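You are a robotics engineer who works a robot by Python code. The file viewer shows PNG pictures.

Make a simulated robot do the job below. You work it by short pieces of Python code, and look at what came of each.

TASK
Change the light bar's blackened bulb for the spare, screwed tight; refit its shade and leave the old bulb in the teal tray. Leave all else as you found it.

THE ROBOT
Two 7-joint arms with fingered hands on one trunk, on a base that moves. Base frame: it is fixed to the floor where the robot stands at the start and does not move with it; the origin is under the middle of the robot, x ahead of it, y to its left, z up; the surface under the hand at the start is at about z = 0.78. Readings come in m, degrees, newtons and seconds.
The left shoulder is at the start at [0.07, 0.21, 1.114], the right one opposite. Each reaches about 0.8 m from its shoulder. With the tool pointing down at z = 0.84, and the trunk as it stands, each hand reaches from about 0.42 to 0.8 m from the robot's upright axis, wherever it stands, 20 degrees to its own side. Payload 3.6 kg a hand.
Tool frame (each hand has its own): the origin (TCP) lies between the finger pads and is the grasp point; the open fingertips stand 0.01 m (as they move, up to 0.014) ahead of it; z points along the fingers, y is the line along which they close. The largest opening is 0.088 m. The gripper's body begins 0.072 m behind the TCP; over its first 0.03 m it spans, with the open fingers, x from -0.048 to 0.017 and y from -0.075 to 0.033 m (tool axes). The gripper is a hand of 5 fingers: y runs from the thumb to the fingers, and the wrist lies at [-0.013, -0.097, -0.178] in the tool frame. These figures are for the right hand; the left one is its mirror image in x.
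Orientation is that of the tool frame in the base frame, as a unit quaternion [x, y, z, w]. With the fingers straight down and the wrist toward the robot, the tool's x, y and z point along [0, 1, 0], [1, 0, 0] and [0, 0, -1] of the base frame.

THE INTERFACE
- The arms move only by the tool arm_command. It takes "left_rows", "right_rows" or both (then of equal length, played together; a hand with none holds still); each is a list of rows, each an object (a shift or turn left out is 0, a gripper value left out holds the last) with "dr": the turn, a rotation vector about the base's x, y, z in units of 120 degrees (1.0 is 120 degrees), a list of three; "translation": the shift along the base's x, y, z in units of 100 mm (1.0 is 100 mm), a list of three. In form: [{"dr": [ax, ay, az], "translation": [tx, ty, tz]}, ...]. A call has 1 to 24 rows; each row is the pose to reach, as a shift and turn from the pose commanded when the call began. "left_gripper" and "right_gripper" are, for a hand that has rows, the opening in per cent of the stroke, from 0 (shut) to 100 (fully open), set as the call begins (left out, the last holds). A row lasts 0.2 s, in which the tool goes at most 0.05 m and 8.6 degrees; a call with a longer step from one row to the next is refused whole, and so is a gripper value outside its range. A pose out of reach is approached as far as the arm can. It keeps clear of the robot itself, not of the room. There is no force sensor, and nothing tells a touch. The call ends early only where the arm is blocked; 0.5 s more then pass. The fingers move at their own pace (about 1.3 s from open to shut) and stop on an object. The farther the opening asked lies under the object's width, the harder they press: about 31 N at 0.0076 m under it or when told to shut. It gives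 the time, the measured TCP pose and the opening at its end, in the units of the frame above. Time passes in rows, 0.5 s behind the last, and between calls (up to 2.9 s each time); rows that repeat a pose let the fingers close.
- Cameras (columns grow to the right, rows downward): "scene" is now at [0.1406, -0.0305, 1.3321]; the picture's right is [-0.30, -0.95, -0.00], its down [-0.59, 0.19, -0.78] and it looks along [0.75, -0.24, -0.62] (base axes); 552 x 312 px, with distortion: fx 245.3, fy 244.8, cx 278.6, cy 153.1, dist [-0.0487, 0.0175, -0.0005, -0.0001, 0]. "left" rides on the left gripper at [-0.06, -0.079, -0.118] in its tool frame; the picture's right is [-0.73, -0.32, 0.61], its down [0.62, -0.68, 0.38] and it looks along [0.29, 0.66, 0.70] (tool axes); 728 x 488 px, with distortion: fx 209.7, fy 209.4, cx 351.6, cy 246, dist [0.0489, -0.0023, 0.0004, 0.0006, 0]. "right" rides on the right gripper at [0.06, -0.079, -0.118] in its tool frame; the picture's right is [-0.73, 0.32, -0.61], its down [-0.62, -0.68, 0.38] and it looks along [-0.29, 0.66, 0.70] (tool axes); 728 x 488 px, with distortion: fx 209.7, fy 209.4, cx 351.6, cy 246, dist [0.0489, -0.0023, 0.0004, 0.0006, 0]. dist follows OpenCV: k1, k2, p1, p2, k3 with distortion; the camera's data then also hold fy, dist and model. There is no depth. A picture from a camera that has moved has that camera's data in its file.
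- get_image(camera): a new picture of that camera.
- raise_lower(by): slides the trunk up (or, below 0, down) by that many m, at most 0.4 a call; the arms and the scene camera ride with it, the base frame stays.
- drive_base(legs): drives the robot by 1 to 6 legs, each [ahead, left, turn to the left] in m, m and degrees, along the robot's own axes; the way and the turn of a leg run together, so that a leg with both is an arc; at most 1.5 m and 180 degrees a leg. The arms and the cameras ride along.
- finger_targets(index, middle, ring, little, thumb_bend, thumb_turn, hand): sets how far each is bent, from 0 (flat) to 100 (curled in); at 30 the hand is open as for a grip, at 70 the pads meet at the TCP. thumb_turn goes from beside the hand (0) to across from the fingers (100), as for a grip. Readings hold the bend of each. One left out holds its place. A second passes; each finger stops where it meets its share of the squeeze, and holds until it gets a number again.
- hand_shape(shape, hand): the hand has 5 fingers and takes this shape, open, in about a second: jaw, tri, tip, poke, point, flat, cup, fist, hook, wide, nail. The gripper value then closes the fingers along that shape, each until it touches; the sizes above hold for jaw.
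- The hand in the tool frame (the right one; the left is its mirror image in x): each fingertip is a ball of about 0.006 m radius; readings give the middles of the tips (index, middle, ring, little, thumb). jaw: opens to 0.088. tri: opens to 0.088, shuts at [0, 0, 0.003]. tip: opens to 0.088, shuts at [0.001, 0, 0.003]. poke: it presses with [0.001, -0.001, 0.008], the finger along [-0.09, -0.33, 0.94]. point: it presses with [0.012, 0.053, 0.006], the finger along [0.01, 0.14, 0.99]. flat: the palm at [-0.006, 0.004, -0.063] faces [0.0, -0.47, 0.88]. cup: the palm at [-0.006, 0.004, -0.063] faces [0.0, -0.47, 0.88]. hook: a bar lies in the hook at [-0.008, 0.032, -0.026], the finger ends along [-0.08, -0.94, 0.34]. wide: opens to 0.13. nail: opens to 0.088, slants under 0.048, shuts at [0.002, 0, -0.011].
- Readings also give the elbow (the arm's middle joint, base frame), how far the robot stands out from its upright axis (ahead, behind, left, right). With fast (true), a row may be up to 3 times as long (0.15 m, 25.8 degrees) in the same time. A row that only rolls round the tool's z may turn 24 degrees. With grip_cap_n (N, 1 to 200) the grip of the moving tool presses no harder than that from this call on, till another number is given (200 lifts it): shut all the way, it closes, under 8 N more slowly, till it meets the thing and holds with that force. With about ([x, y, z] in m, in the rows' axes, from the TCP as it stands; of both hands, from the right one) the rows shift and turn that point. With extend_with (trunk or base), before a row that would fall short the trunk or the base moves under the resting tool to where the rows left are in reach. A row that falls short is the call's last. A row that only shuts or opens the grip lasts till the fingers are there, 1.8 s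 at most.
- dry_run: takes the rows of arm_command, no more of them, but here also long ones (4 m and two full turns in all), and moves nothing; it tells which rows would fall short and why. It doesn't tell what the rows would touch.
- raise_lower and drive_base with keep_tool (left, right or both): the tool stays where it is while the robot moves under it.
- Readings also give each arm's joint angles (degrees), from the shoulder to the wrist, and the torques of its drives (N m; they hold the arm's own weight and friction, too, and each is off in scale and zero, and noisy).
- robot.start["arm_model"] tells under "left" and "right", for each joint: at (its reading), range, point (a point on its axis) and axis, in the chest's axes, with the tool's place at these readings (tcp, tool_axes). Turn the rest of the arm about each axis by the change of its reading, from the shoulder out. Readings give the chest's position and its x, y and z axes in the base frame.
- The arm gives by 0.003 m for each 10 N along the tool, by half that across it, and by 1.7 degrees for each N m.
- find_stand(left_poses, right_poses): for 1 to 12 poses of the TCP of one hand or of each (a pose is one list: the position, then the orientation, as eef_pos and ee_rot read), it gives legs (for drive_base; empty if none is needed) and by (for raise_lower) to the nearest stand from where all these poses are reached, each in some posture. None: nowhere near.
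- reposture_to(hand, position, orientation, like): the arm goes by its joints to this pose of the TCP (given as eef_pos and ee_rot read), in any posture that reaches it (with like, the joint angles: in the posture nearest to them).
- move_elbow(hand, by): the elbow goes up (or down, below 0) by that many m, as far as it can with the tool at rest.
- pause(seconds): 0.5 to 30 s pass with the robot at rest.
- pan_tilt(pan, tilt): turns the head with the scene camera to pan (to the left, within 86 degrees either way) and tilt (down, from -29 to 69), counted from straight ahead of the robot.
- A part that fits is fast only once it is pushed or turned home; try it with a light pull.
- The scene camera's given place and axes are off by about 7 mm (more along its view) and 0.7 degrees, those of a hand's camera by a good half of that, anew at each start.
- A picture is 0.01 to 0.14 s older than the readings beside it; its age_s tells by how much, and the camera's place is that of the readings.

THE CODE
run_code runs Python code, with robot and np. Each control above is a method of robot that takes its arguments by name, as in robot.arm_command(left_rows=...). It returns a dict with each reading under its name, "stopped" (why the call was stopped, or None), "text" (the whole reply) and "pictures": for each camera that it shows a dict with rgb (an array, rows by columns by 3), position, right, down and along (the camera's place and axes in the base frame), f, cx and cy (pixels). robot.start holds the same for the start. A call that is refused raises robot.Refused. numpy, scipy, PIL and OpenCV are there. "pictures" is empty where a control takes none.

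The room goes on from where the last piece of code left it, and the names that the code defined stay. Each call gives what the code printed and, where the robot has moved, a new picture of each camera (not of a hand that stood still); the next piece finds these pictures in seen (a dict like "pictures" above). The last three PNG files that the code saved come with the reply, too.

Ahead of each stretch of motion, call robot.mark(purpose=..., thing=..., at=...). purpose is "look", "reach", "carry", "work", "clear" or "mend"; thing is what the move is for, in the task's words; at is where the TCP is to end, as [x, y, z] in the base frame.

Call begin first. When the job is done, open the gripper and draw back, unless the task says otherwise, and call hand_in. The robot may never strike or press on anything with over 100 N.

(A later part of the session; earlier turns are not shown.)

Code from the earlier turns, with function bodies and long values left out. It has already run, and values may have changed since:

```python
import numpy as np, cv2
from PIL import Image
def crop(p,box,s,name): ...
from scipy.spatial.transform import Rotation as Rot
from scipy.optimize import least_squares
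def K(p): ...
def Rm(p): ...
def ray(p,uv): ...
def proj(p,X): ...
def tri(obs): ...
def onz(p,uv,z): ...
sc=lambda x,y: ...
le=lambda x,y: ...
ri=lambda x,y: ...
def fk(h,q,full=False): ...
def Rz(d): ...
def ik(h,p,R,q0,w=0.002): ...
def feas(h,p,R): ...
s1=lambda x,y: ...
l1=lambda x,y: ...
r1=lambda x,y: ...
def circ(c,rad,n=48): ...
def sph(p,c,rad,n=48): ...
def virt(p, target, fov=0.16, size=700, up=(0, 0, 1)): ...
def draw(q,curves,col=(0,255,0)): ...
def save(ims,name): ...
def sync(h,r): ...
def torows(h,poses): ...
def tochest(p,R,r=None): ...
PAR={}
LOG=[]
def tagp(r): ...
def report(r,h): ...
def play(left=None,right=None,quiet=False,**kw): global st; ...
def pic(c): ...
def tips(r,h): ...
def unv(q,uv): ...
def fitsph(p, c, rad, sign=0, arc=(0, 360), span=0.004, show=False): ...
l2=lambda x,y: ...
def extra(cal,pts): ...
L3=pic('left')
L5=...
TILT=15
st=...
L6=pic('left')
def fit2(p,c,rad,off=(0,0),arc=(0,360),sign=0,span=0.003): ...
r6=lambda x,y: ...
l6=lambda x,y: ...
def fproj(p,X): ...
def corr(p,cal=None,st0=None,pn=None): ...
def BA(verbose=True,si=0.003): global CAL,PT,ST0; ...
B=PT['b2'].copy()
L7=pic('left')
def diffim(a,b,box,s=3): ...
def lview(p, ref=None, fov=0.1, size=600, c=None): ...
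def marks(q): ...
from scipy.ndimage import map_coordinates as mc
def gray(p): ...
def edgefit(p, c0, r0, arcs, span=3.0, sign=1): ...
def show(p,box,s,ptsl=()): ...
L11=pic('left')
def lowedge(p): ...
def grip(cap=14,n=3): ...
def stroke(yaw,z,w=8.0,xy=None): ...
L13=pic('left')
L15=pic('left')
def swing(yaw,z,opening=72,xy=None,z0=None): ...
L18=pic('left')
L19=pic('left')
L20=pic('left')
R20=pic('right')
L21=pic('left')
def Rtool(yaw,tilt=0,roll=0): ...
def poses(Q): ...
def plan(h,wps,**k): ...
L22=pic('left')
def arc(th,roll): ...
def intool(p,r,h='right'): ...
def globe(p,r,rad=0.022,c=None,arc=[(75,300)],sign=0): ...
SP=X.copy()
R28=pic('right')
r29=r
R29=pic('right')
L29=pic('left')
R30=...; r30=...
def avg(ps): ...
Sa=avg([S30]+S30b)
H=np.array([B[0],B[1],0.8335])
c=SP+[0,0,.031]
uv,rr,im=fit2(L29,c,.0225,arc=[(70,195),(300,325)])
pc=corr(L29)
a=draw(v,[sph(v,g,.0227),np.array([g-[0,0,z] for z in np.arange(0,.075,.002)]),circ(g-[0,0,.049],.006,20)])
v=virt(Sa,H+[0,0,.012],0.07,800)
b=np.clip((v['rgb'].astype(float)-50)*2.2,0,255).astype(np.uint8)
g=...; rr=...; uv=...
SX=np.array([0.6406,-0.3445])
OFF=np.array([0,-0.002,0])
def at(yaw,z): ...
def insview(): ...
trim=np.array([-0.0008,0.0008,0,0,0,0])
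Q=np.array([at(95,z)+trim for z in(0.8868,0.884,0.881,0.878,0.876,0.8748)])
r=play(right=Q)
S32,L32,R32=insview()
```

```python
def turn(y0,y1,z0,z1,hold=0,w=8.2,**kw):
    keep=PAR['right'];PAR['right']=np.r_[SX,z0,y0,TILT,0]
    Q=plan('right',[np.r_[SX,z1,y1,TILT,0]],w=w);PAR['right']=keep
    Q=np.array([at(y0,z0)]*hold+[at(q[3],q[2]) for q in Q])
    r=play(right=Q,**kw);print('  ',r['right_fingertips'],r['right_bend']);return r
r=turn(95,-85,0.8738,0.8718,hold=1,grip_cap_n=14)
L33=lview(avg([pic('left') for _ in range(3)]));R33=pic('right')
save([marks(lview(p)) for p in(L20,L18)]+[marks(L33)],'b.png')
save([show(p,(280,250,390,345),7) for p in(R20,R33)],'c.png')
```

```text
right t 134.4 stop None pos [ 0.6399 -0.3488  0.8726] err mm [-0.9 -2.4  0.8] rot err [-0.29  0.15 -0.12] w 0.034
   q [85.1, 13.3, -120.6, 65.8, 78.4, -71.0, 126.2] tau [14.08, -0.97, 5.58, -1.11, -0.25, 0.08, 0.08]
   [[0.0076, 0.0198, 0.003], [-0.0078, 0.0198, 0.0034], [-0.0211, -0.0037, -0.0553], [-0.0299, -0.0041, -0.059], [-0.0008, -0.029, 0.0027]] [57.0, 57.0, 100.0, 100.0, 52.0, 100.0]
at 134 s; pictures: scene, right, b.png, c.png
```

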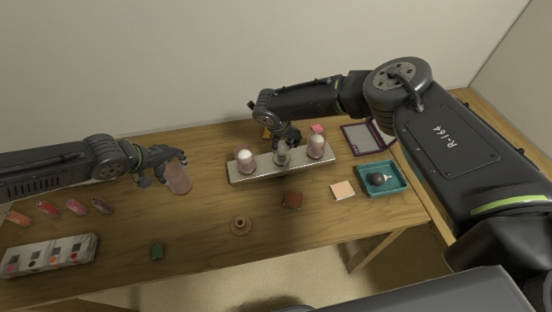

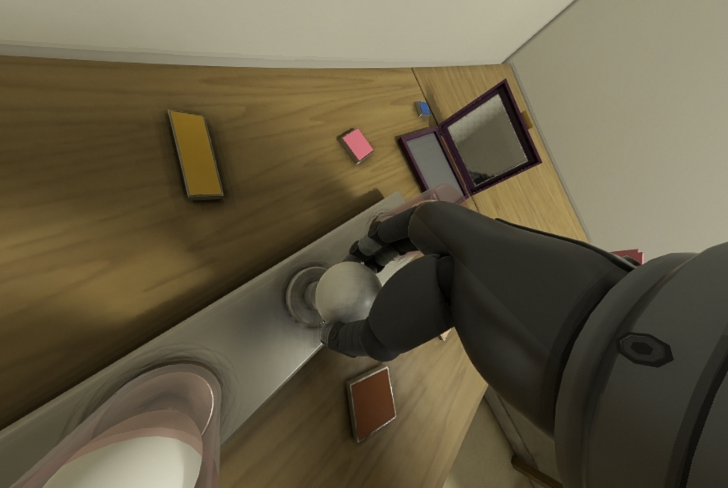

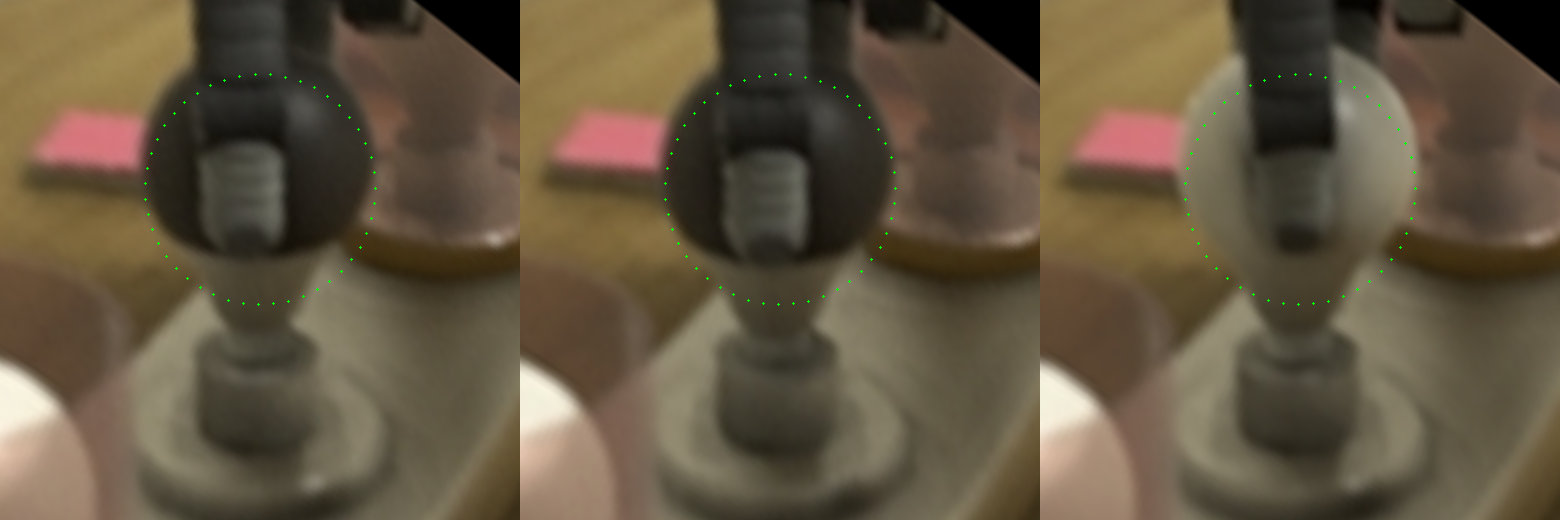

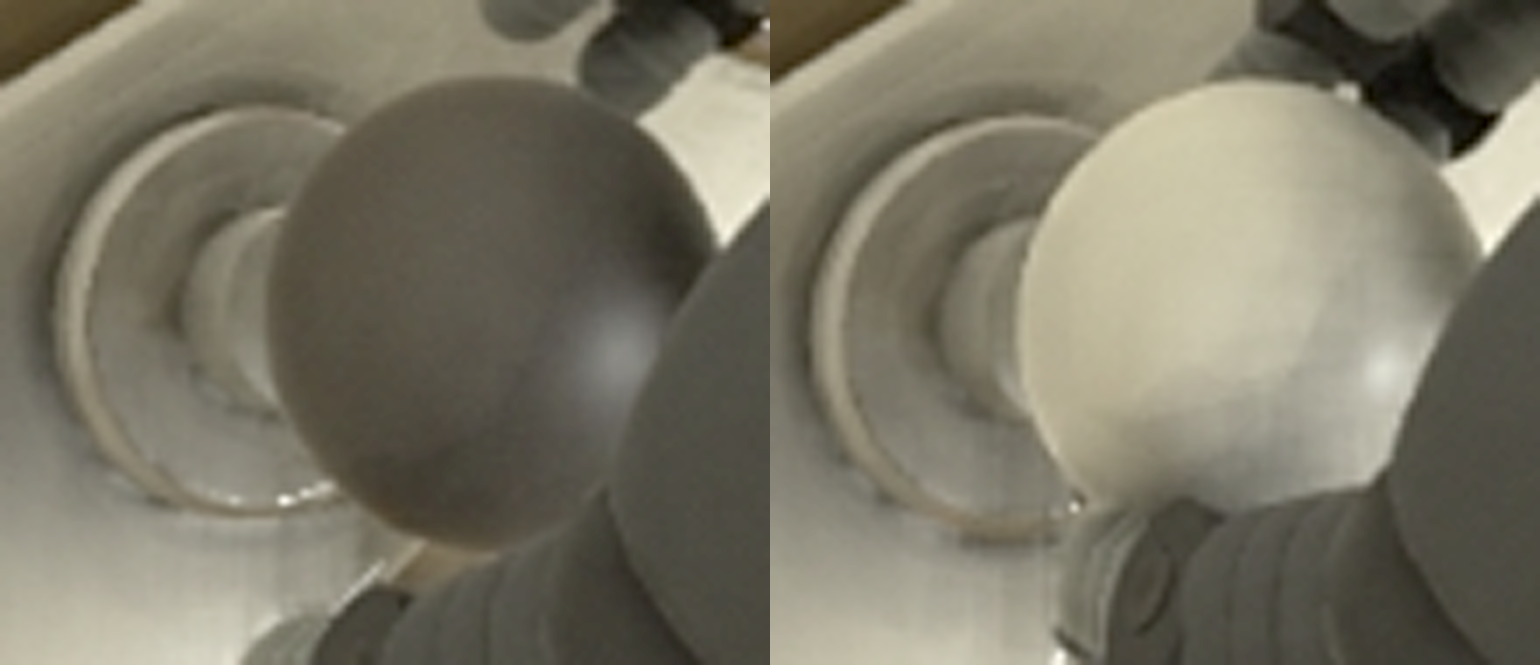

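```python
def height(q,z0,sign,arcs=[(-30,58),(122,160),(195,215)]):
    v=virt(q,B-[0,0,.015],0.1,520);lin=(v['rgb']/255.).astype(np.float32)**2.2
    g=cv2.GaussianBlur(lin,(0,0),1.5);c=proj(v,np.r_[B[:2],B[2]+z0])[0];c[0]-=2;R_=118
    for it in range(3):
        pts=[]
        for a in np.radians(np.concatenate([np.arange(a0,a1,2) for a0,a1 in arcs])):
            rs=np.arange(R_-12,R_+12,.25);xs=c[0]+rs*np.cos(a);ys=c[1]-rs*np.sin(a)
            vv=np.stack([mc(g[...,k],[ys,xs],order=1) for k in range(3)],1)**(1/2.2);m=np.linalg.norm(np.gradient(vv,axis=0),axis=1)
            w=np.clip(m-.7*m.max(),0,None);rr=(w*rs).sum()/w.sum();pts.append((c[0]+rr*np.cos(a),c[1]-rr*np.sin(a)))
        pts=np.array(pts);f=least_squares(lambda x:np.hypot(*(pts-x[:2]).T)-x[2],[*c,R_],loss='cauchy',f_scale=1.);c=f.x[:2];R_=f.x[2]
    im=v['rgb'].copy()
    for u in pts: cv2.circle(im,(int(u[0]),int(u[1])),1,(255,0,0),-1)
    y0=proj(v,B)[0][1];s=(y0-proj(v,B+[0,0,.005])[0][1])/5
    return round((y0-c[1])/s,2),round(c[0],1),round(R_,1),im
ims=[]
for p,z in((L7,0),(L11,1.4),(L13,2.8),(L15,4.2),(L18,5.6),(L20,7)):
    o=height(lview(p),z/1000,-1);print(z,o[:3])
ims.append(o[3]);o=height(L33,.006,1);print(o[:3]);ims.append(o[3]);save(ims,'a.png')
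```

```text
0 (np.float64(-0.86), np.float64(256.4), np.float64(115.1))
1.4 (np.float64(0.39), np.float64(256.5), np.float64(115.1))
2.8 (np.float64(1.79), np.float64(256.3), np.float64(115.2))
4.2 (np.float64(3.15), np.float64(256.8), np.float64(115.5))
5.6 (np.float64(4.5), np.float64(256.4), np.float64(115.7))
7 (np.float64(6.01), np.float64(257.0), np.float64(115.6))
(np.float64(6.04), np.float64(255.9), np.float64(121.9))
at 134 s; pictures: a.png
```

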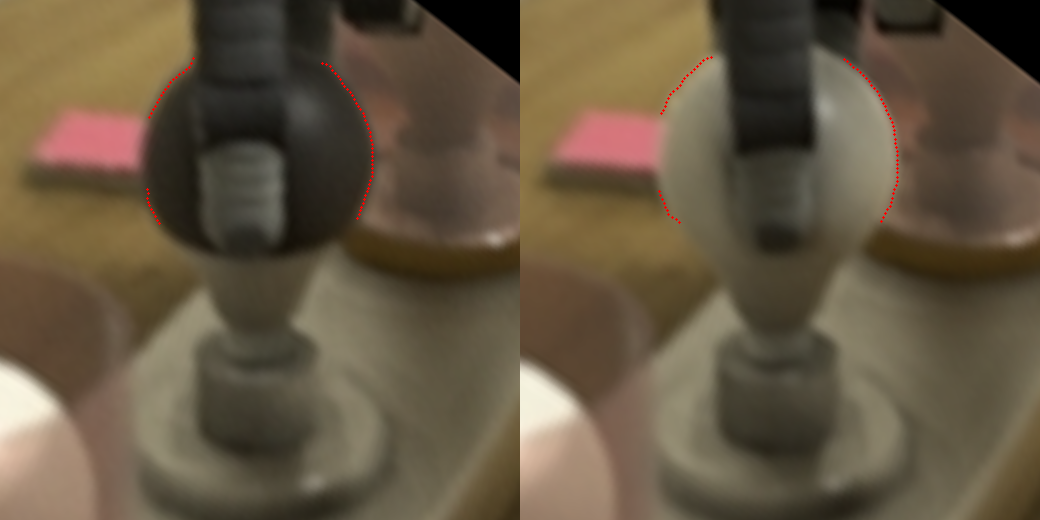

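```python
def back(z,y0=-85,y1=95):
    return turn(y0,y1,PAR['right'][2],z,hold=1,right_gripper=72,quiet=True)
def meas(z):
    q=lview(avg([pic('left') for _ in range(3)]));o=height(q,z,1);print('HEIGHT',o[:3]);return q
r=back(B[2]+0.0052)
r=grip(14);print(r['right_fingertips'])
r=turn(95,-85,B[2]+0.0050,B[2]+0.0028)
L34=meas(.005);R34=pic('right')
save([marks(q) for q in(L33,L34)],'b.png')
```

```text
[[0.0084, 0.037, 0.0032], [-0.0066, 0.0375, 0.0029], [-0.0215, -0.006, -0.0461], [-0.03, -0.0066, -0.0514], [-0.0005, -0.039, 0.0026]] [42.0, 42.0, 95.0, 96.0, 40.0, 99.0]
[[0.0079, 0.0211, 0.004], [-0.0068, 0.0209, 0.0047], [-0.0205, -0.0074, -0.0515], [-0.0297, -0.0077, -0.0565], [0.0005, -0.0278, 0.0015]]
right t 148.8 stop None pos [ 0.6396 -0.3462  0.8703] err mm [-1.2  0.2 -0.2] rot err [-0.28  0.01  0.09] w 0.0341
   q [86.1, 12.9, -122.3, 66.4, 79.5, -70.1, 126.8] tau [14.24, -1.15, 5.71, -0.6, 0.24, -0.5, 0.04]
   [[0.0062, 0.0211, 0.0022], [-0.0076, 0.0208, 0.0026], [-0.0215, -0.0038, -0.0552], [-0.031, -0.0055, -0.0587], [-0.0017, -0.0282, 0.0025]] [57.0, 57.0, 100.0, 100.0, 55.0, 100.0]
HEIGHT (np.float64(4.74), np.float64(256.9), np.float64(121.3))
at 149 s; pictures: scene, left, b.png
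```

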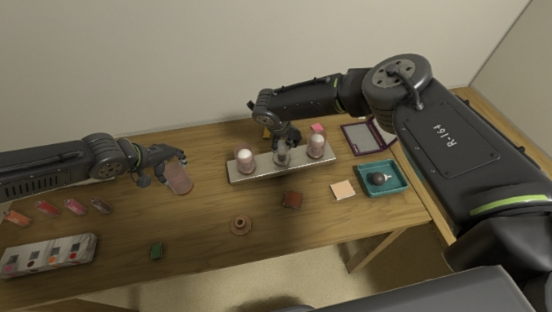

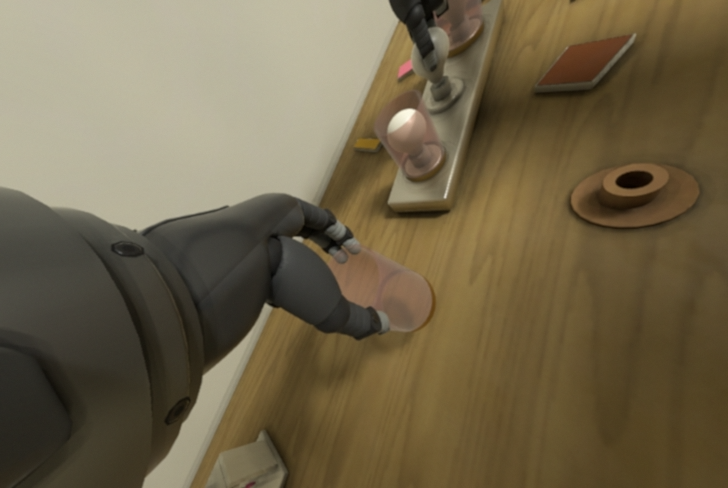

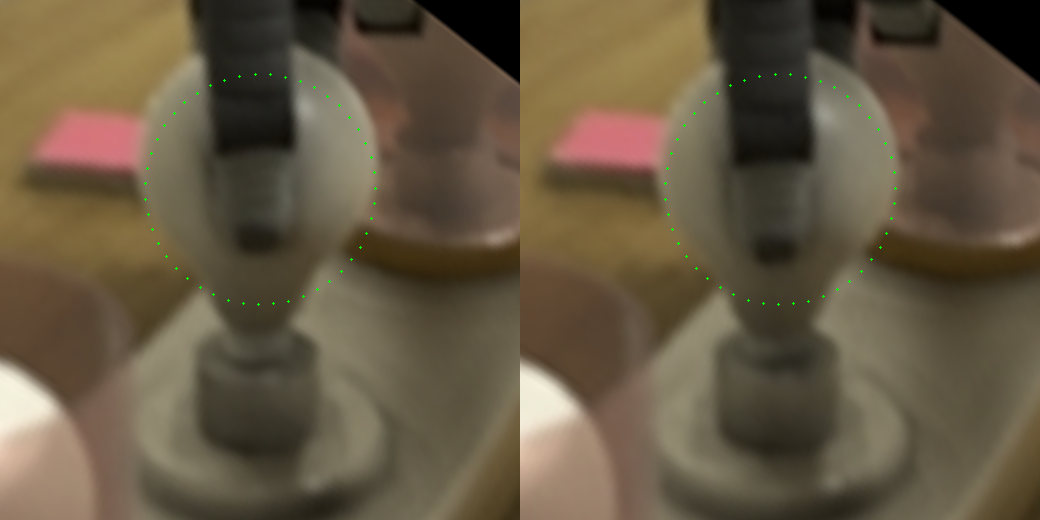

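```python
Lnow=pic('left')
ps=[L3,L5,L13,L22,L29,Lnow]
ims=[show(p,(310,220,450,350),4) for p in ps]
Image.fromarray(np.vstack([np.hstack(ims[:3]),np.hstack(ims[3:])])).save('a.png')
last=None
for x in LOG:
    if x['left_fingertips']!=last: print(x['clock'],x['left_width'],[x['left_fingertips'][i] for i in(0,1,4)],x['left_bend'])
    last=x['left_fingertips']
```

```text
9.3 0.0862 [[-0.0063, 0.0488, 0.0021], [0.0069, 0.0503, 0.0031], [-0.0003, -0.05, 0.0005]] [31.0, 30.0, 95.0, 96.0, 30.0, 97.0]
10.8 0.0761 [[-0.0068, 0.0441, 0.0028], [0.0064, 0.0434, 0.0044], [-0.0004, -0.0439, 0.0033]] [36.0, 36.0, 95.0, 96.0, 35.0, 98.0]
12.9 0.0518 [[-0.0071, 0.0283, 0.0037], [0.0073, 0.0309, 0.0035], [0.0001, -0.0333, 0.0037]] [49.0, 47.0, 99.0, 100.0, 45.0, 100.0]
13.9 0.0518 [[-0.0071, 0.0283, 0.0037], [0.0073, 0.0309, 0.0035], [-0.0011, -0.0332, 0.003]] [49.0, 47.0, 100.0, 100.0, 45.0, 99.0]
18.8 0.0527 [[-0.0073, 0.0288, 0.0042], [0.0077, 0.031, 0.004], [0.0001, -0.0326, 0.0026]] [48.0, 47.0, 100.0, 100.0, 45.0, 100.0]
33.8 0.0512 [[-0.0083, 0.0286, 0.0029], [0.0077, 0.031, 0.004], [-0.0007, -0.0333, 0.0025]] [49.0, 47.0, 100.0, 100.0, 45.0, 99.0]
54.2 0.0498 [[-0.0071, 0.0292, 0.0035], [0.0076, 0.0311, 0.0028], [-0.0013, -0.0334, 0.0015]] [49.0, 48.0, 100.0, 100.0, 47.0, 99.0]
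56.3 0.0498 [[-0.0071, 0.0292, 0.0035], [0.0076, 0.0311, 0.0028], [-0.0002, -0.0337, 0.0031]] [49.0, 47.0, 100.0, 100.0, 47.0, 100.0]
61.7 0.0496 [[-0.0071, 0.0292, 0.0035], [0.0076, 0.0311, 0.0028], [-0.0014, -0.0336, 0.0034]] [49.0, 47.0, 100.0, 100.0, 47.0, 99.0]
70.1 0.0494 [[-0.0079, 0.0291, 0.0034], [0.0076, 0.0311, 0.0028], [0.0009, -0.0335, 0.0018]] [49.0, 47.0, 100.0, 100.0, 47.0, 100.0]
75.5 0.0498 [[-0.0079, 0.0291, 0.0034], [0.0076, 0.0311, 0.0028], [-0.0015, -0.0328, 0.0035]] [49.0, 48.0, 100.0, 100.0, 47.0, 99.0]
76.1 0.0498 [[-0.0079, 0.0291, 0.0034], [0.0076, 0.0311, 0.0028], [-0.0004, -0.0334, 0.003]] [49.0, 48.0, 100.0, 100.0, 47.0, 99.0]
81.3 0.0498 [[-0.0079, 0.0291, 0.0034], [0.0076, 0.0311, 0.0028], [-0.0012, -0.0326, 0.0026]] [49.0, 48.0, 100.0, 100.0, 47.0, 99.0]
89.1 0.0499 [[-0.007, 0.0294, 0.0022], [0.009, 0.0309, 0.0025], [-0.0012, -0.0326, 0.0026]] [49.0, 48.0, 100.0, 100.0, 47.0, 99.0]
94.7 0.0495 [[-0.0074, 0.029, 0.0026], [0.007, 0.0307, 0.0028], [-0.0012, -0.0326, 0.0026]] [49.0, 47.0, 100.0, 100.0, 47.0, 99.0]
117.2 0.0494 [[-0.0074, 0.029, 0.0026], [0.0077, 0.0311, 0.0034], [0.0005, -0.0328, 0.003]] [50.0, 48.0, 100.0, 100.0, 47.0, 99.0]
118.7 0.0494 [[-0.0074, 0.029, 0.0026], [0.0075, 0.0315, 0.0023], [0.0005, -0.0328, 0.003]] [49.0, 48.0, 100.0, 100.0, 47.0, 100.0]
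121.0 0.0496 [[-0.0074, 0.029, 0.0026], [0.0075, 0.0315, 0.0023], [-0.0007, -0.033, 0.0032]] [49.0, 48.0, 100.0, 100.0, 47.0, 99.0]
141.3 0.0496 [[-0.0065, 0.0289, 0.0027], [0.0068, 0.0314, 0.0044], [-0.0007, -0.033, 0.0032]] [49.0, 47.0, 100.0, 100.0, 47.0, 99.0]
143.6 0.0529 [[-0.0073, 0.0288, 0.0021], [0.0068, 0.0314, 0.0044], [-0.0007, -0.033, 0.0032]] [49.0, 47.0, 100.0, 100.0, 44.0, 99.0]
at 149 s; pictures: a.png
```

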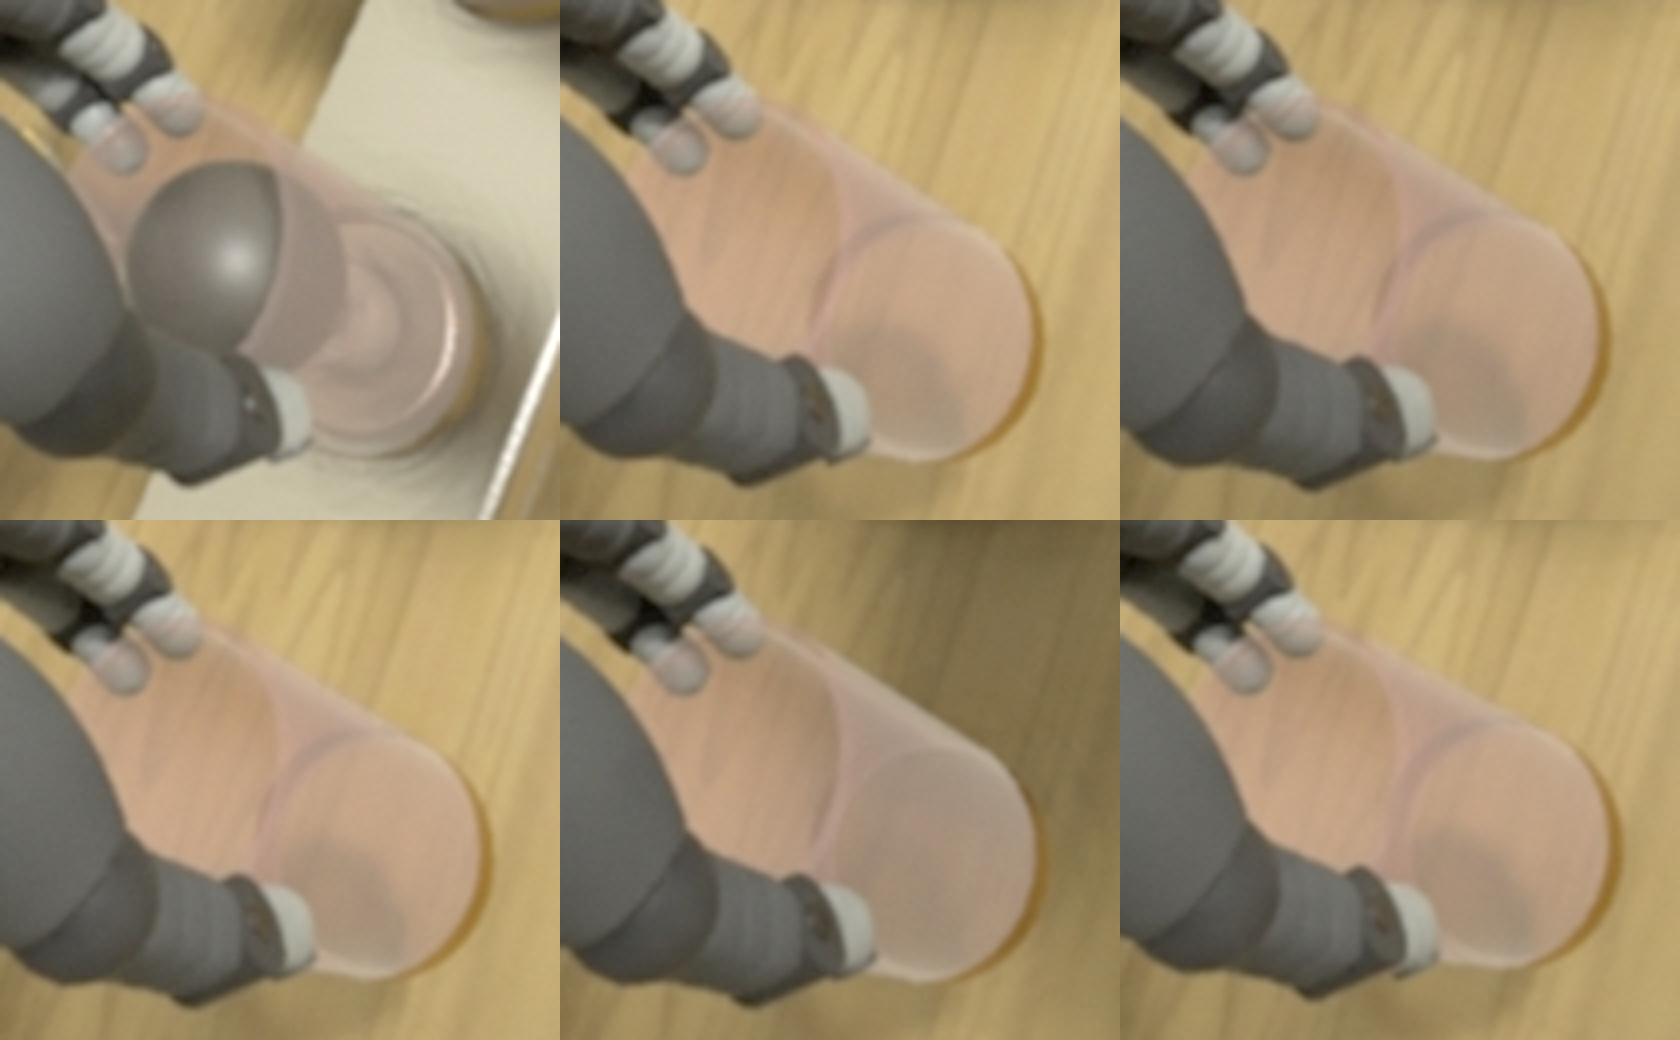

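```python
r=back(B[2]+0.0038)
r=grip(14)
r=turn(95,-85,B[2]+0.0036,B[2]+0.0015)
L35=meas(.0035);Ln1=pic('left');print(r['left_width'],r['left_bend'])
r=back(B[2]+0.0024)
r=grip(14)
r=turn(95,-85,B[2]+0.0022,B[2]+0.0002)
L36=meas(.002);R36=pic('right');Ln2=pic('left');print(r['left_width'],r['left_bend'])
save([marks(q) for q in(lview(L7),L35,L36)],'b.png')
save([show(p,(310,220,450,350),4) for p in(Lnow,Ln1,Ln2)],'a.png')
save([diffim(L6,L36,(340,0,640,230),4)],'c.png')
```

```text
[[0.0086, 0.0368, 0.0027], [-0.007, 0.0366, 0.0028], [-0.0209, -0.0064, -0.0456], [-0.0313, -0.0065, -0.0529], [-0.0001, -0.0401, 0.0023]] [42.0, 42.0, 95.0, 96.0, 40.0, 99.0]
right t 162.5 stop None pos [ 0.64   -0.3469  0.8693] err mm [-0.8 -0.5  0.1] rot err [-0.16 -0.13  0.3 ] w 0.0331
   q [84.1, 13.4, -120.3, 65.7, 77.2, -70.5, 126.5] tau [16.61, -1.76, 7.65, -0.99, -0.2, 0.37, 0.17]
   [[0.0071, 0.0214, 0.0034], [-0.0083, 0.0203, 0.0031], [-0.0209, -0.0041, -0.0554], [-0.0312, -0.0037, -0.0589], [-0.0008, -0.0281, 0.0022]] [56.0, 57.0, 100.0, 100.0, 55.0, 100.0]
HEIGHT (np.float64(3.5), np.float64(256.2), np.float64(121.0))
0.0502 [49.0, 47.0, 100.0, 100.0, 47.0, 99.0]
   [[0.007, 0.0368, 0.0033], [-0.007, 0.037, 0.0031], [-0.0206, -0.0058, -0.0479], [-0.0301, -0.0067, -0.0517], [0.0005, -0.0384, 0.0015]] [41.0, 41.0, 95.0, 96.0, 41.0, 99.0]
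right t 176.4 stop None pos [ 0.6402 -0.3475  0.8675] err mm [-0.6 -1.1 -0.4] rot err [-0.16 -0.11  0.19] w 0.0345
   q [83.3, 13.7, -118.8, 65.6, 76.0, -71.3, 126.2] tau [15.48, -1.16, 6.63, -0.96, -0.2, -0.09, 0.07]
   [[0.0072, 0.0212, 0.0036], [-0.0076, 0.0201, 0.0031], [-0.0206, -0.0041, -0.0549], [-0.031, -0.0052, -0.059], [0.0, -0.0272, 0.0025]] [57.0, 57.0, 100.0, 100.0, 54.0, 100.0]
HEIGHT (np.float64(1.91), np.float64(256.2), np.float64(121.1))
0.0502 [49.0, 47.0, 100.0, 100.0, 47.0, 99.0]
at 176 s; pictures: scene, b.png, a.png, c.png
```

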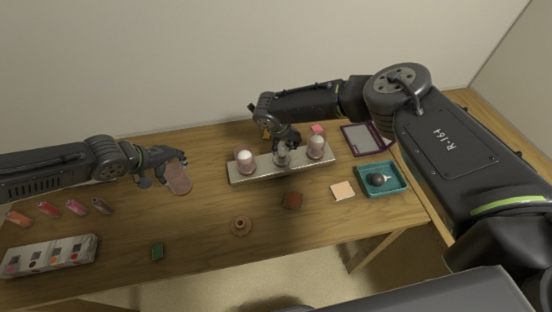

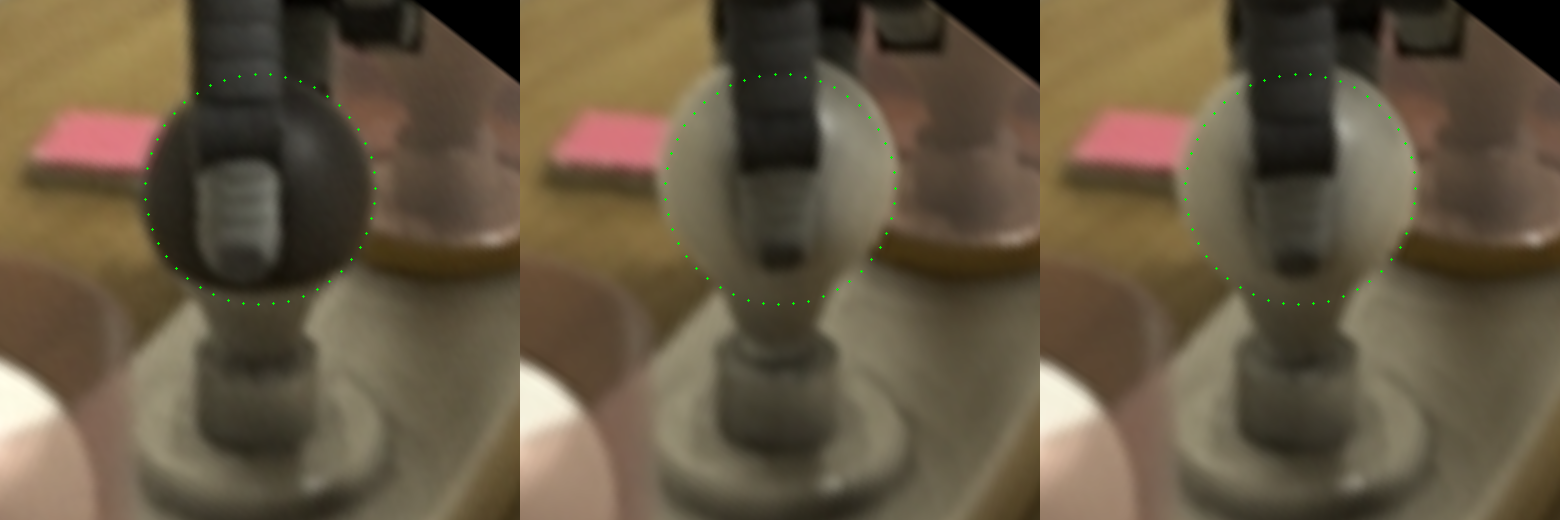

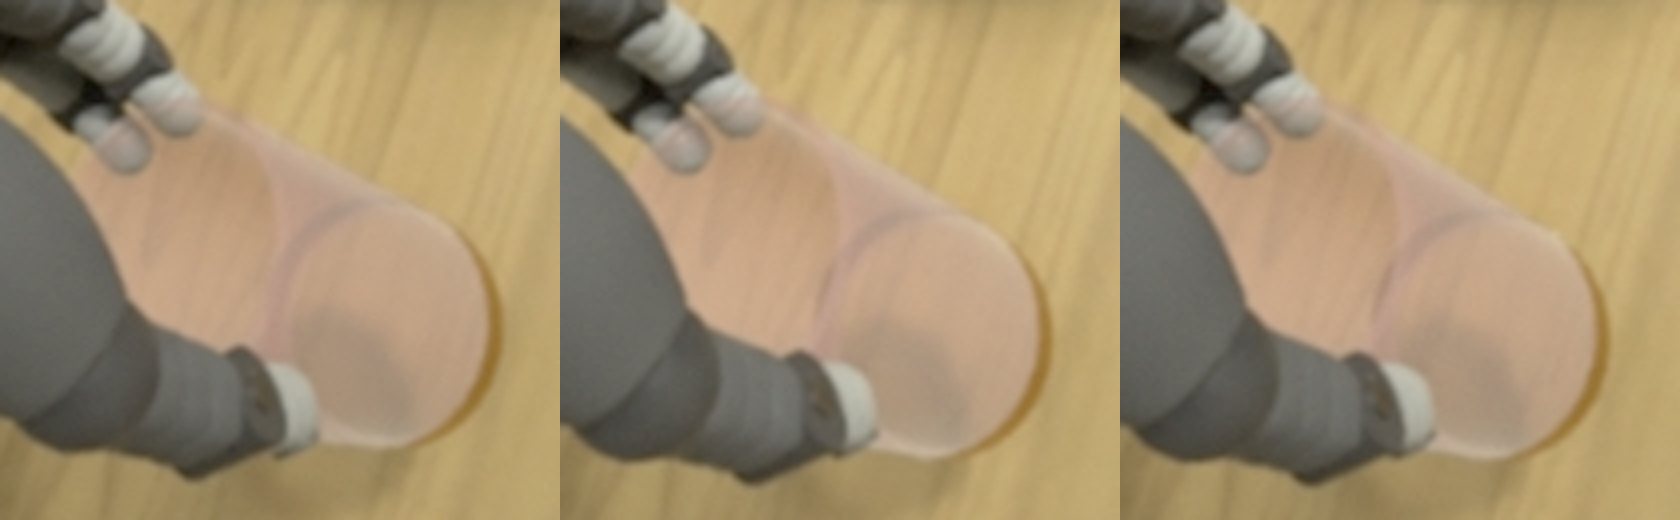

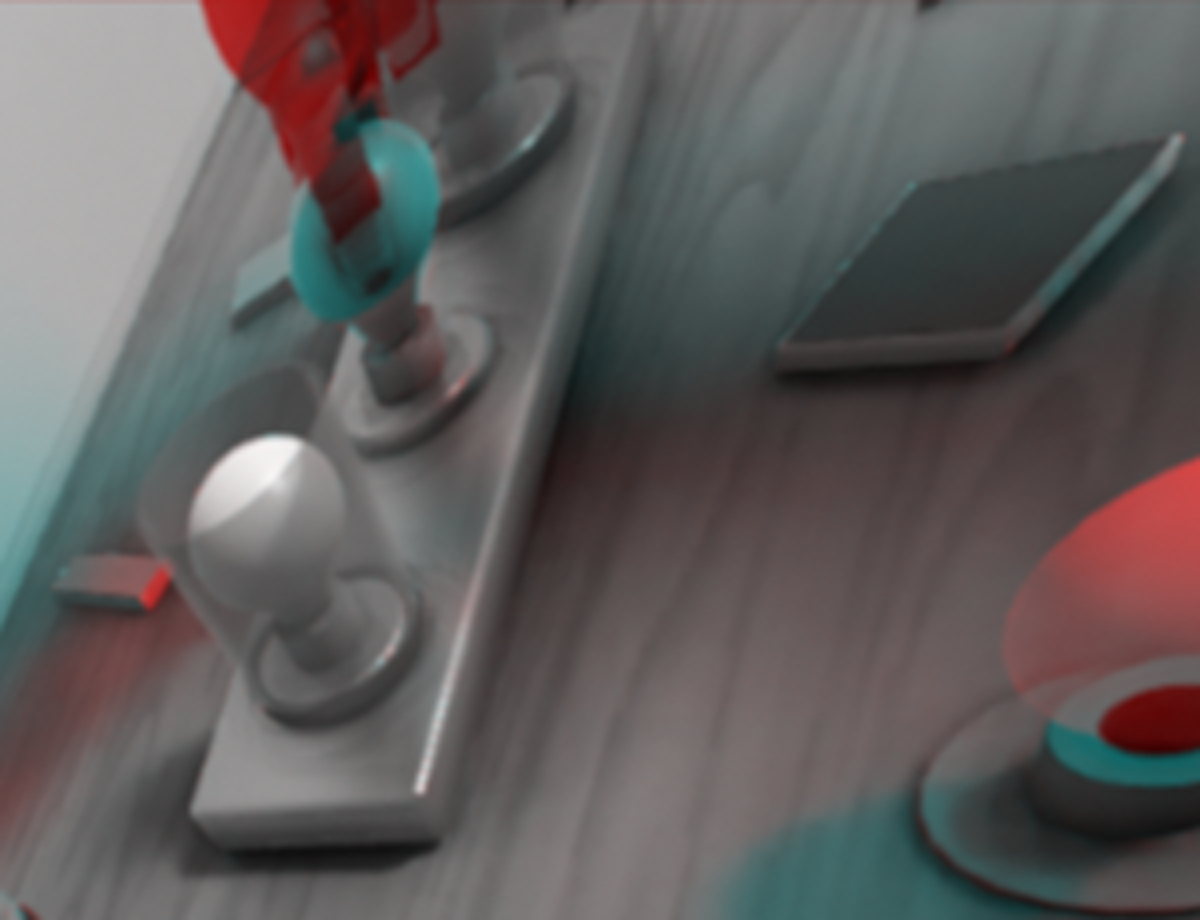

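```python
r=back(B[2]+0.001)
r=grip(14)
r=turn(95,-85,B[2]+0.0008,B[2]-0.0011)
L37=meas(.0006);R37=pic('right');print(r['left_width'],r['left_bend'])
save([marks(q) for q in(lview(L7),L36,L37)],'b.png')
save([diffim(L6,L37,(340,0,640,230),4)],'c.png')
```

```text
[[0.0072, 0.0364, 0.0035], [-0.0069, 0.0377, 0.0028], [-0.0203, -0.0066, -0.0469], [-0.0312, -0.0065, -0.0522], [-0.0005, -0.0388, 0.0033]] [41.0, 42.0, 95.0, 96.0, 41.0, 99.0]
right t 190.4 stop None pos [ 0.6396 -0.3471  0.8672] err mm [-1.2 -0.7  0.6] rot err [-0.06  0.07 -0.25] w 0.0332
   q [85.9, 12.7, -122.5, 65.7, 80.1, -69.6, 126.5] tau [16.71, -1.3, 6.17, -1.38, -0.52, 0.45, 0.23]
   [[0.0071, 0.0207, 0.003], [-0.008, 0.0205, 0.0032], [-0.021, -0.004, -0.0553], [-0.0311, -0.0034, -0.0595], [0.0003, -0.0284, 0.0024]] [56.0, 57.0, 100.0, 100.0, 54.0, 100.0]
HEIGHT (np.float64(0.41), np.float64(260.1), np.float64(117.3))
0.0503 [49.0, 47.0, 100.0, 100.0, 47.0, 99.0]
at 190 s; pictures: scene, b.png, c.png
```

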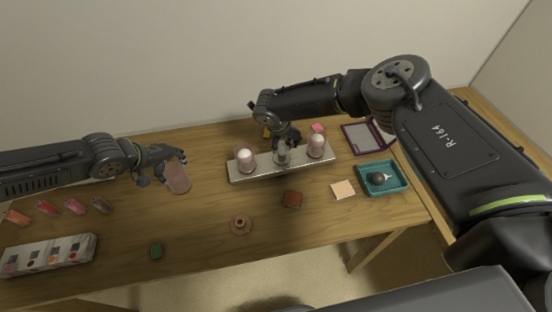

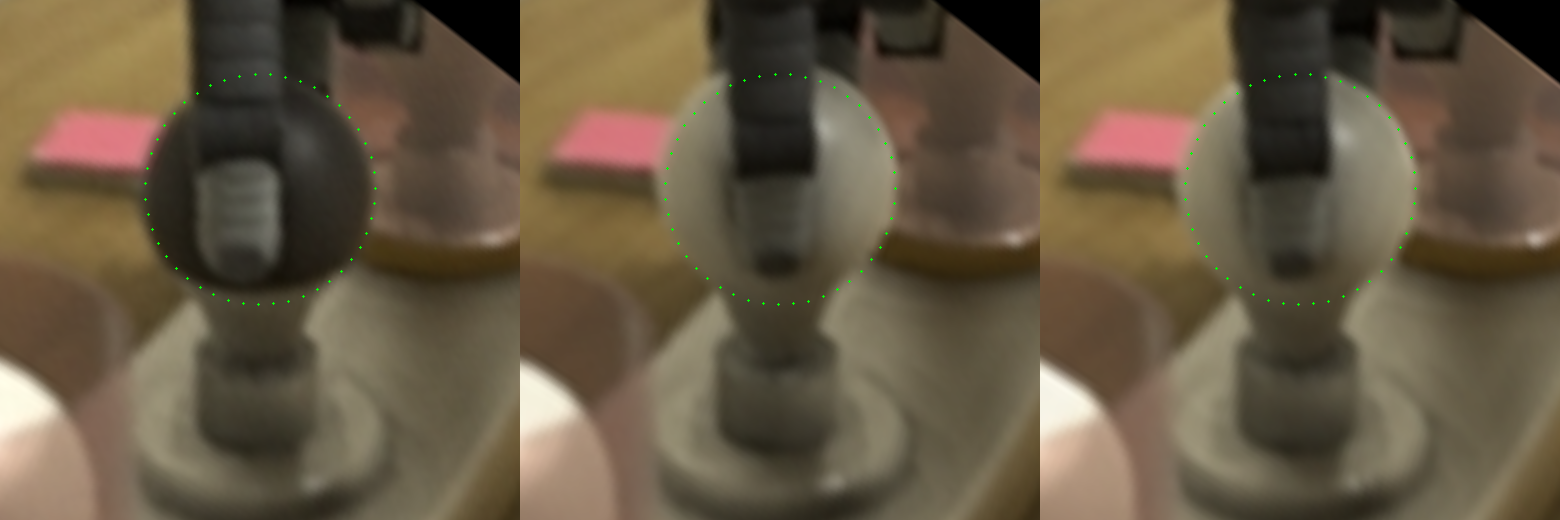

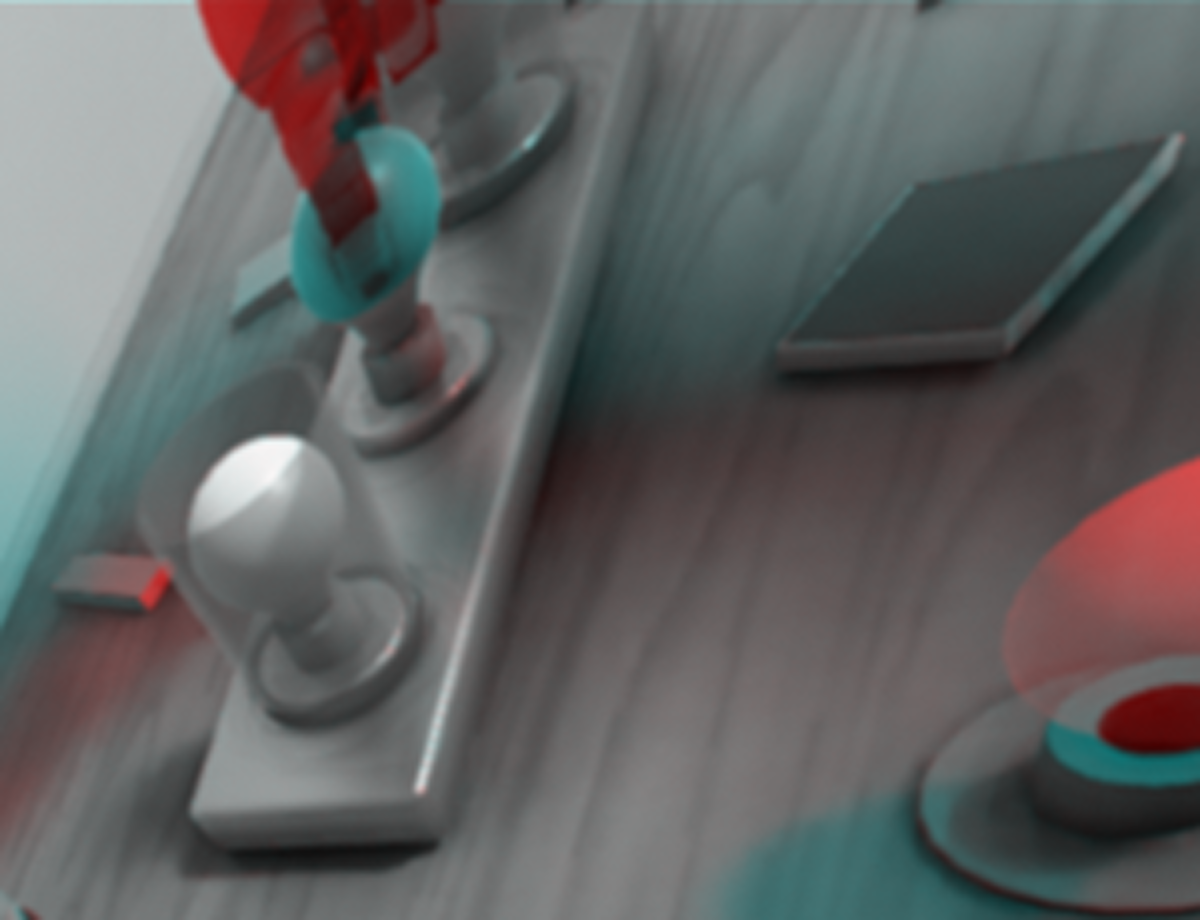

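```python
def twist(x):
    q=x['right_joint angles'];p,R,pts,axs=fk('right',q,True);tau=np.array(x['right_joint torques'])
    M=np.linalg.solve(axs[4:7],tau[4:7]);g=p+R@OFF;rh=g-pts[5];rh/=np.linalg.norm(rh)
    return (M@rh)/rh[2]
for x in LOG:
    R=Rot.from_quat(x['right_ee_rot']).as_matrix()
    if x['clock']>24 and np.linalg.norm(np.array(x['right_eef_pos'][:2])-SX)<.02: print(x['clock'],'yaw',round(np.degrees(np.arctan2(R[1,1],R[0,1]))),'w',x['right_width'],'T',round(twist(x),3))
```

```text
25.1 yaw -85 w 0.0705 T -0.02
27.6 yaw -85 w 0.0348 T -0.049
29.3 yaw -55 w 0.0355 T 0.018
33.8 yaw 95 w 0.0344 T 0.015
40.2 yaw -85 w 0.0659 T -0.089
42.5 yaw -85 w 0.0358 T 0.004
47.9 yaw 95 w 0.0348 T 0.013
54.2 yaw -85 w 0.0637 T -0.083
56.3 yaw -85 w 0.0367 T -0.054
61.7 yaw 95 w 0.0352 T -0.006
68.0 yaw -85 w 0.0619 T -0.083
70.1 yaw -85 w 0.0365 T -0.036
75.5 yaw 95 w 0.034 T 0.027
76.1 yaw 95 w 0.034 T -0.051
81.3 yaw -85 w 0.0651 T -0.078
83.6 yaw -85 w 0.0355 T -0.023
89.1 yaw 95 w 0.0339 T 0.037
94.7 yaw -85 w 0.0652 T -0.021
97.0 yaw -85 w 0.0379 T -0.031
102.5 yaw 95 w 0.0351 T -0.0
103.7 yaw 95 w 0.0362 T -0.037
126.2 yaw 95 w 0.0337 T -0.042
127.2 yaw 95 w 0.0337 T -0.038
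129.0 yaw 95 w 0.0338 T 0.024
134.4 yaw -85 w 0.034 T -0.031
141.3 yaw 95 w 0.0638 T -0.09
143.6 yaw 95 w 0.0329 T 0.011
148.8 yaw -85 w 0.0341 T -0.121
155.1 yaw 95 w 0.064 T -0.001
157.4 yaw 95 w 0.0336 T -0.023
162.5 yaw -85 w 0.0331 T -0.1
169.0 yaw 95 w 0.0632 T -0.052
171.2 yaw 95 w 0.0361 T -0.04
176.4 yaw -85 w 0.0345 T -0.045
182.7 yaw 95 w 0.0637 T 0.021
185.2 yaw 95 w 0.0341 T -0.079
190.4 yaw -85 w 0.0332 T -0.099
at 190 s; pictures: none, as the robot has not moved
```

```python
def barshift(p):
    # shift of the bar's near end against the table things, in pixels of the left camera
    def hp(q):
        l=np.log(cv2.cvtColor(q['rgb'],cv2.COLOR_RGB2GRAY).astype(np.float32)+10);return cv2.GaussianBlur(l,(0,0),.8)-cv2.GaussianBlur(l,(0,0),4)
    a,b=hp(L6),hp(p);out=[]
    for (x0,y0,x1,y1) in((385,150,455,215),(525,30,640,100)):
        m=np.zeros(a.shape,np.uint8);m[y0:y1,x0:x1]=255
        _,W=cv2.findTransformECC(a,b,np.eye(2,3,dtype=np.float32),cv2.MOTION_TRANSLATION,(3,60,1e-5),m,1);out.append(W[:,2])
    return np.round(out[0]-out[1],1)
print(barshift(pic('left')))
r=back(B[2]-0.0002)
r=grip(14);print('T0',twist(r))
y=95;z=B[2]-0.0004
for y1 in(45,5,-35,-75):
    z1=max(z-(y-y1)/360*.0028,B[2]-0.0014)
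    r=turn(y,y1,z,z1,w=7);y,z=y1,z1
    Tq=twist(r);bs=barshift(pic('left'));print('yaw',y,'TWIST',round(Tq,3),'bar',bs)
    if Tq<-0.22 or np.abs(bs).max()>3 or r['stopped']: break
L38=lview(avg([pic('left') for _ in range(3)]));R38=pic('right')
save([marks(q) for q in(lview(L7),L37,L38)],'b.png')
save([diffim(L6,L38,(340,0,640,230),4)],'c.png')
```

```text
[ 0.1 -0.4]
   [[0.0074, 0.0371, 0.0034], [-0.0072, 0.0378, 0.0045], [-0.0212, -0.0058, -0.0473], [-0.0321, -0.0074, -0.0512], [-0.0002, -0.0396, 0.0034]] [42.0, 41.0, 95.0, 97.0, 40.0, 99.0]
T0 -0.047976216174938205
right t 201.6 stop None pos [ 0.6405 -0.3434  0.8678] err mm [-1.5 -0.3  0.9] rot err [ 0.19 -0.05  0.18] w 0.0335
   q [78.8, 24.0, -108.9, 63.0, 103.8, -44.6, -31.3] tau [13.89, 0.16, 5.62, 0.11, 0.14, 0.15, 0.12]
   [[0.007, 0.0211, 0.0026], [-0.0081, 0.0204, 0.0042], [-0.0221, -0.0043, -0.0544], [-0.0301, -0.0033, -0.0587], [-0.0006, -0.0279, 0.0035]] [56.0, 56.0, 100.0, 100.0, 53.0, 100.0]
yaw 45 TWIST -0.113 bar [0.1 0. ]
right t 203.6 stop None pos [ 0.642  -0.3442  0.8675] err mm [-0.5  0.1  0.9] rot err [ 0.23 -0.03  0.45] w 0.033
   q [87.7, 22.8, -124.2, 73.0, 84.8, -36.2, 33.8] tau [15.34, -1.23, 6.47, -0.41, 0.07, 0.43, 0.16]
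   [[0.0079, 0.0207, 0.0024], [-0.0081, 0.0204, 0.0042], [-0.0221, -0.0043, -0.0544], [-0.0301, -0.0033, -0.0587], [-0.0006, -0.0279, 0.0035]] [56.0, 56.0, 100.0, 100.0, 53.0, 100.0]
yaw 5 TWIST -0.111 bar [ 0.1 -0.1]
right t 205.5 stop None pos [ 0.6415 -0.3465  0.866 ] err mm [-0.7 -0.9 -0.3] rot err [ 0.08 -0.11 -0.13] w 0.0335
   q [87.1, 20.4, -122.9, 75.1, 70.0, -51.5, 85.5] tau [14.02, -1.97, 6.35, 0.21, 0.24, 0.61, 0.14]
   [[0.0072, 0.0221, 0.0029], [-0.0081, 0.0204, 0.0042], [-0.0221, -0.0043, -0.0544], [-0.0301, -0.0033, -0.0587], [0.0002, -0.0282, 0.003]] [56.0, 56.0, 100.0, 100.0, 55.0, 100.0]
yaw -35 TWIST -0.052 bar [ 0.  -0.2]
right t 207.3 stop None pos [ 0.6416 -0.3469  0.8663] err mm [ 0.5 -0.5 -0. ] rot err [ 0.33 -0.13  0.4 ] w 0.0335
   q [83.4, 15.3, -118.9, 67.8, 73.2, -67.8, 118.5] tau [15.21, -1.53, 6.84, -0.76, -0.07, 0.04, 0.27]
   [[0.0083, 0.0214, 0.0026], [-0.0063, 0.0213, 0.0034], [-0.0221, -0.0043, -0.0544], [-0.0301, -0.0033, -0.0587], [-0.0026, -0.0284, 0.0019]] [56.0, 56.0, 100.0, 100.0, 57.0, 100.0]
yaw -75 TWIST -0.245 bar [-0.2 -0. ]
at 207 s; pictures: scene, right, b.png, c.png
```

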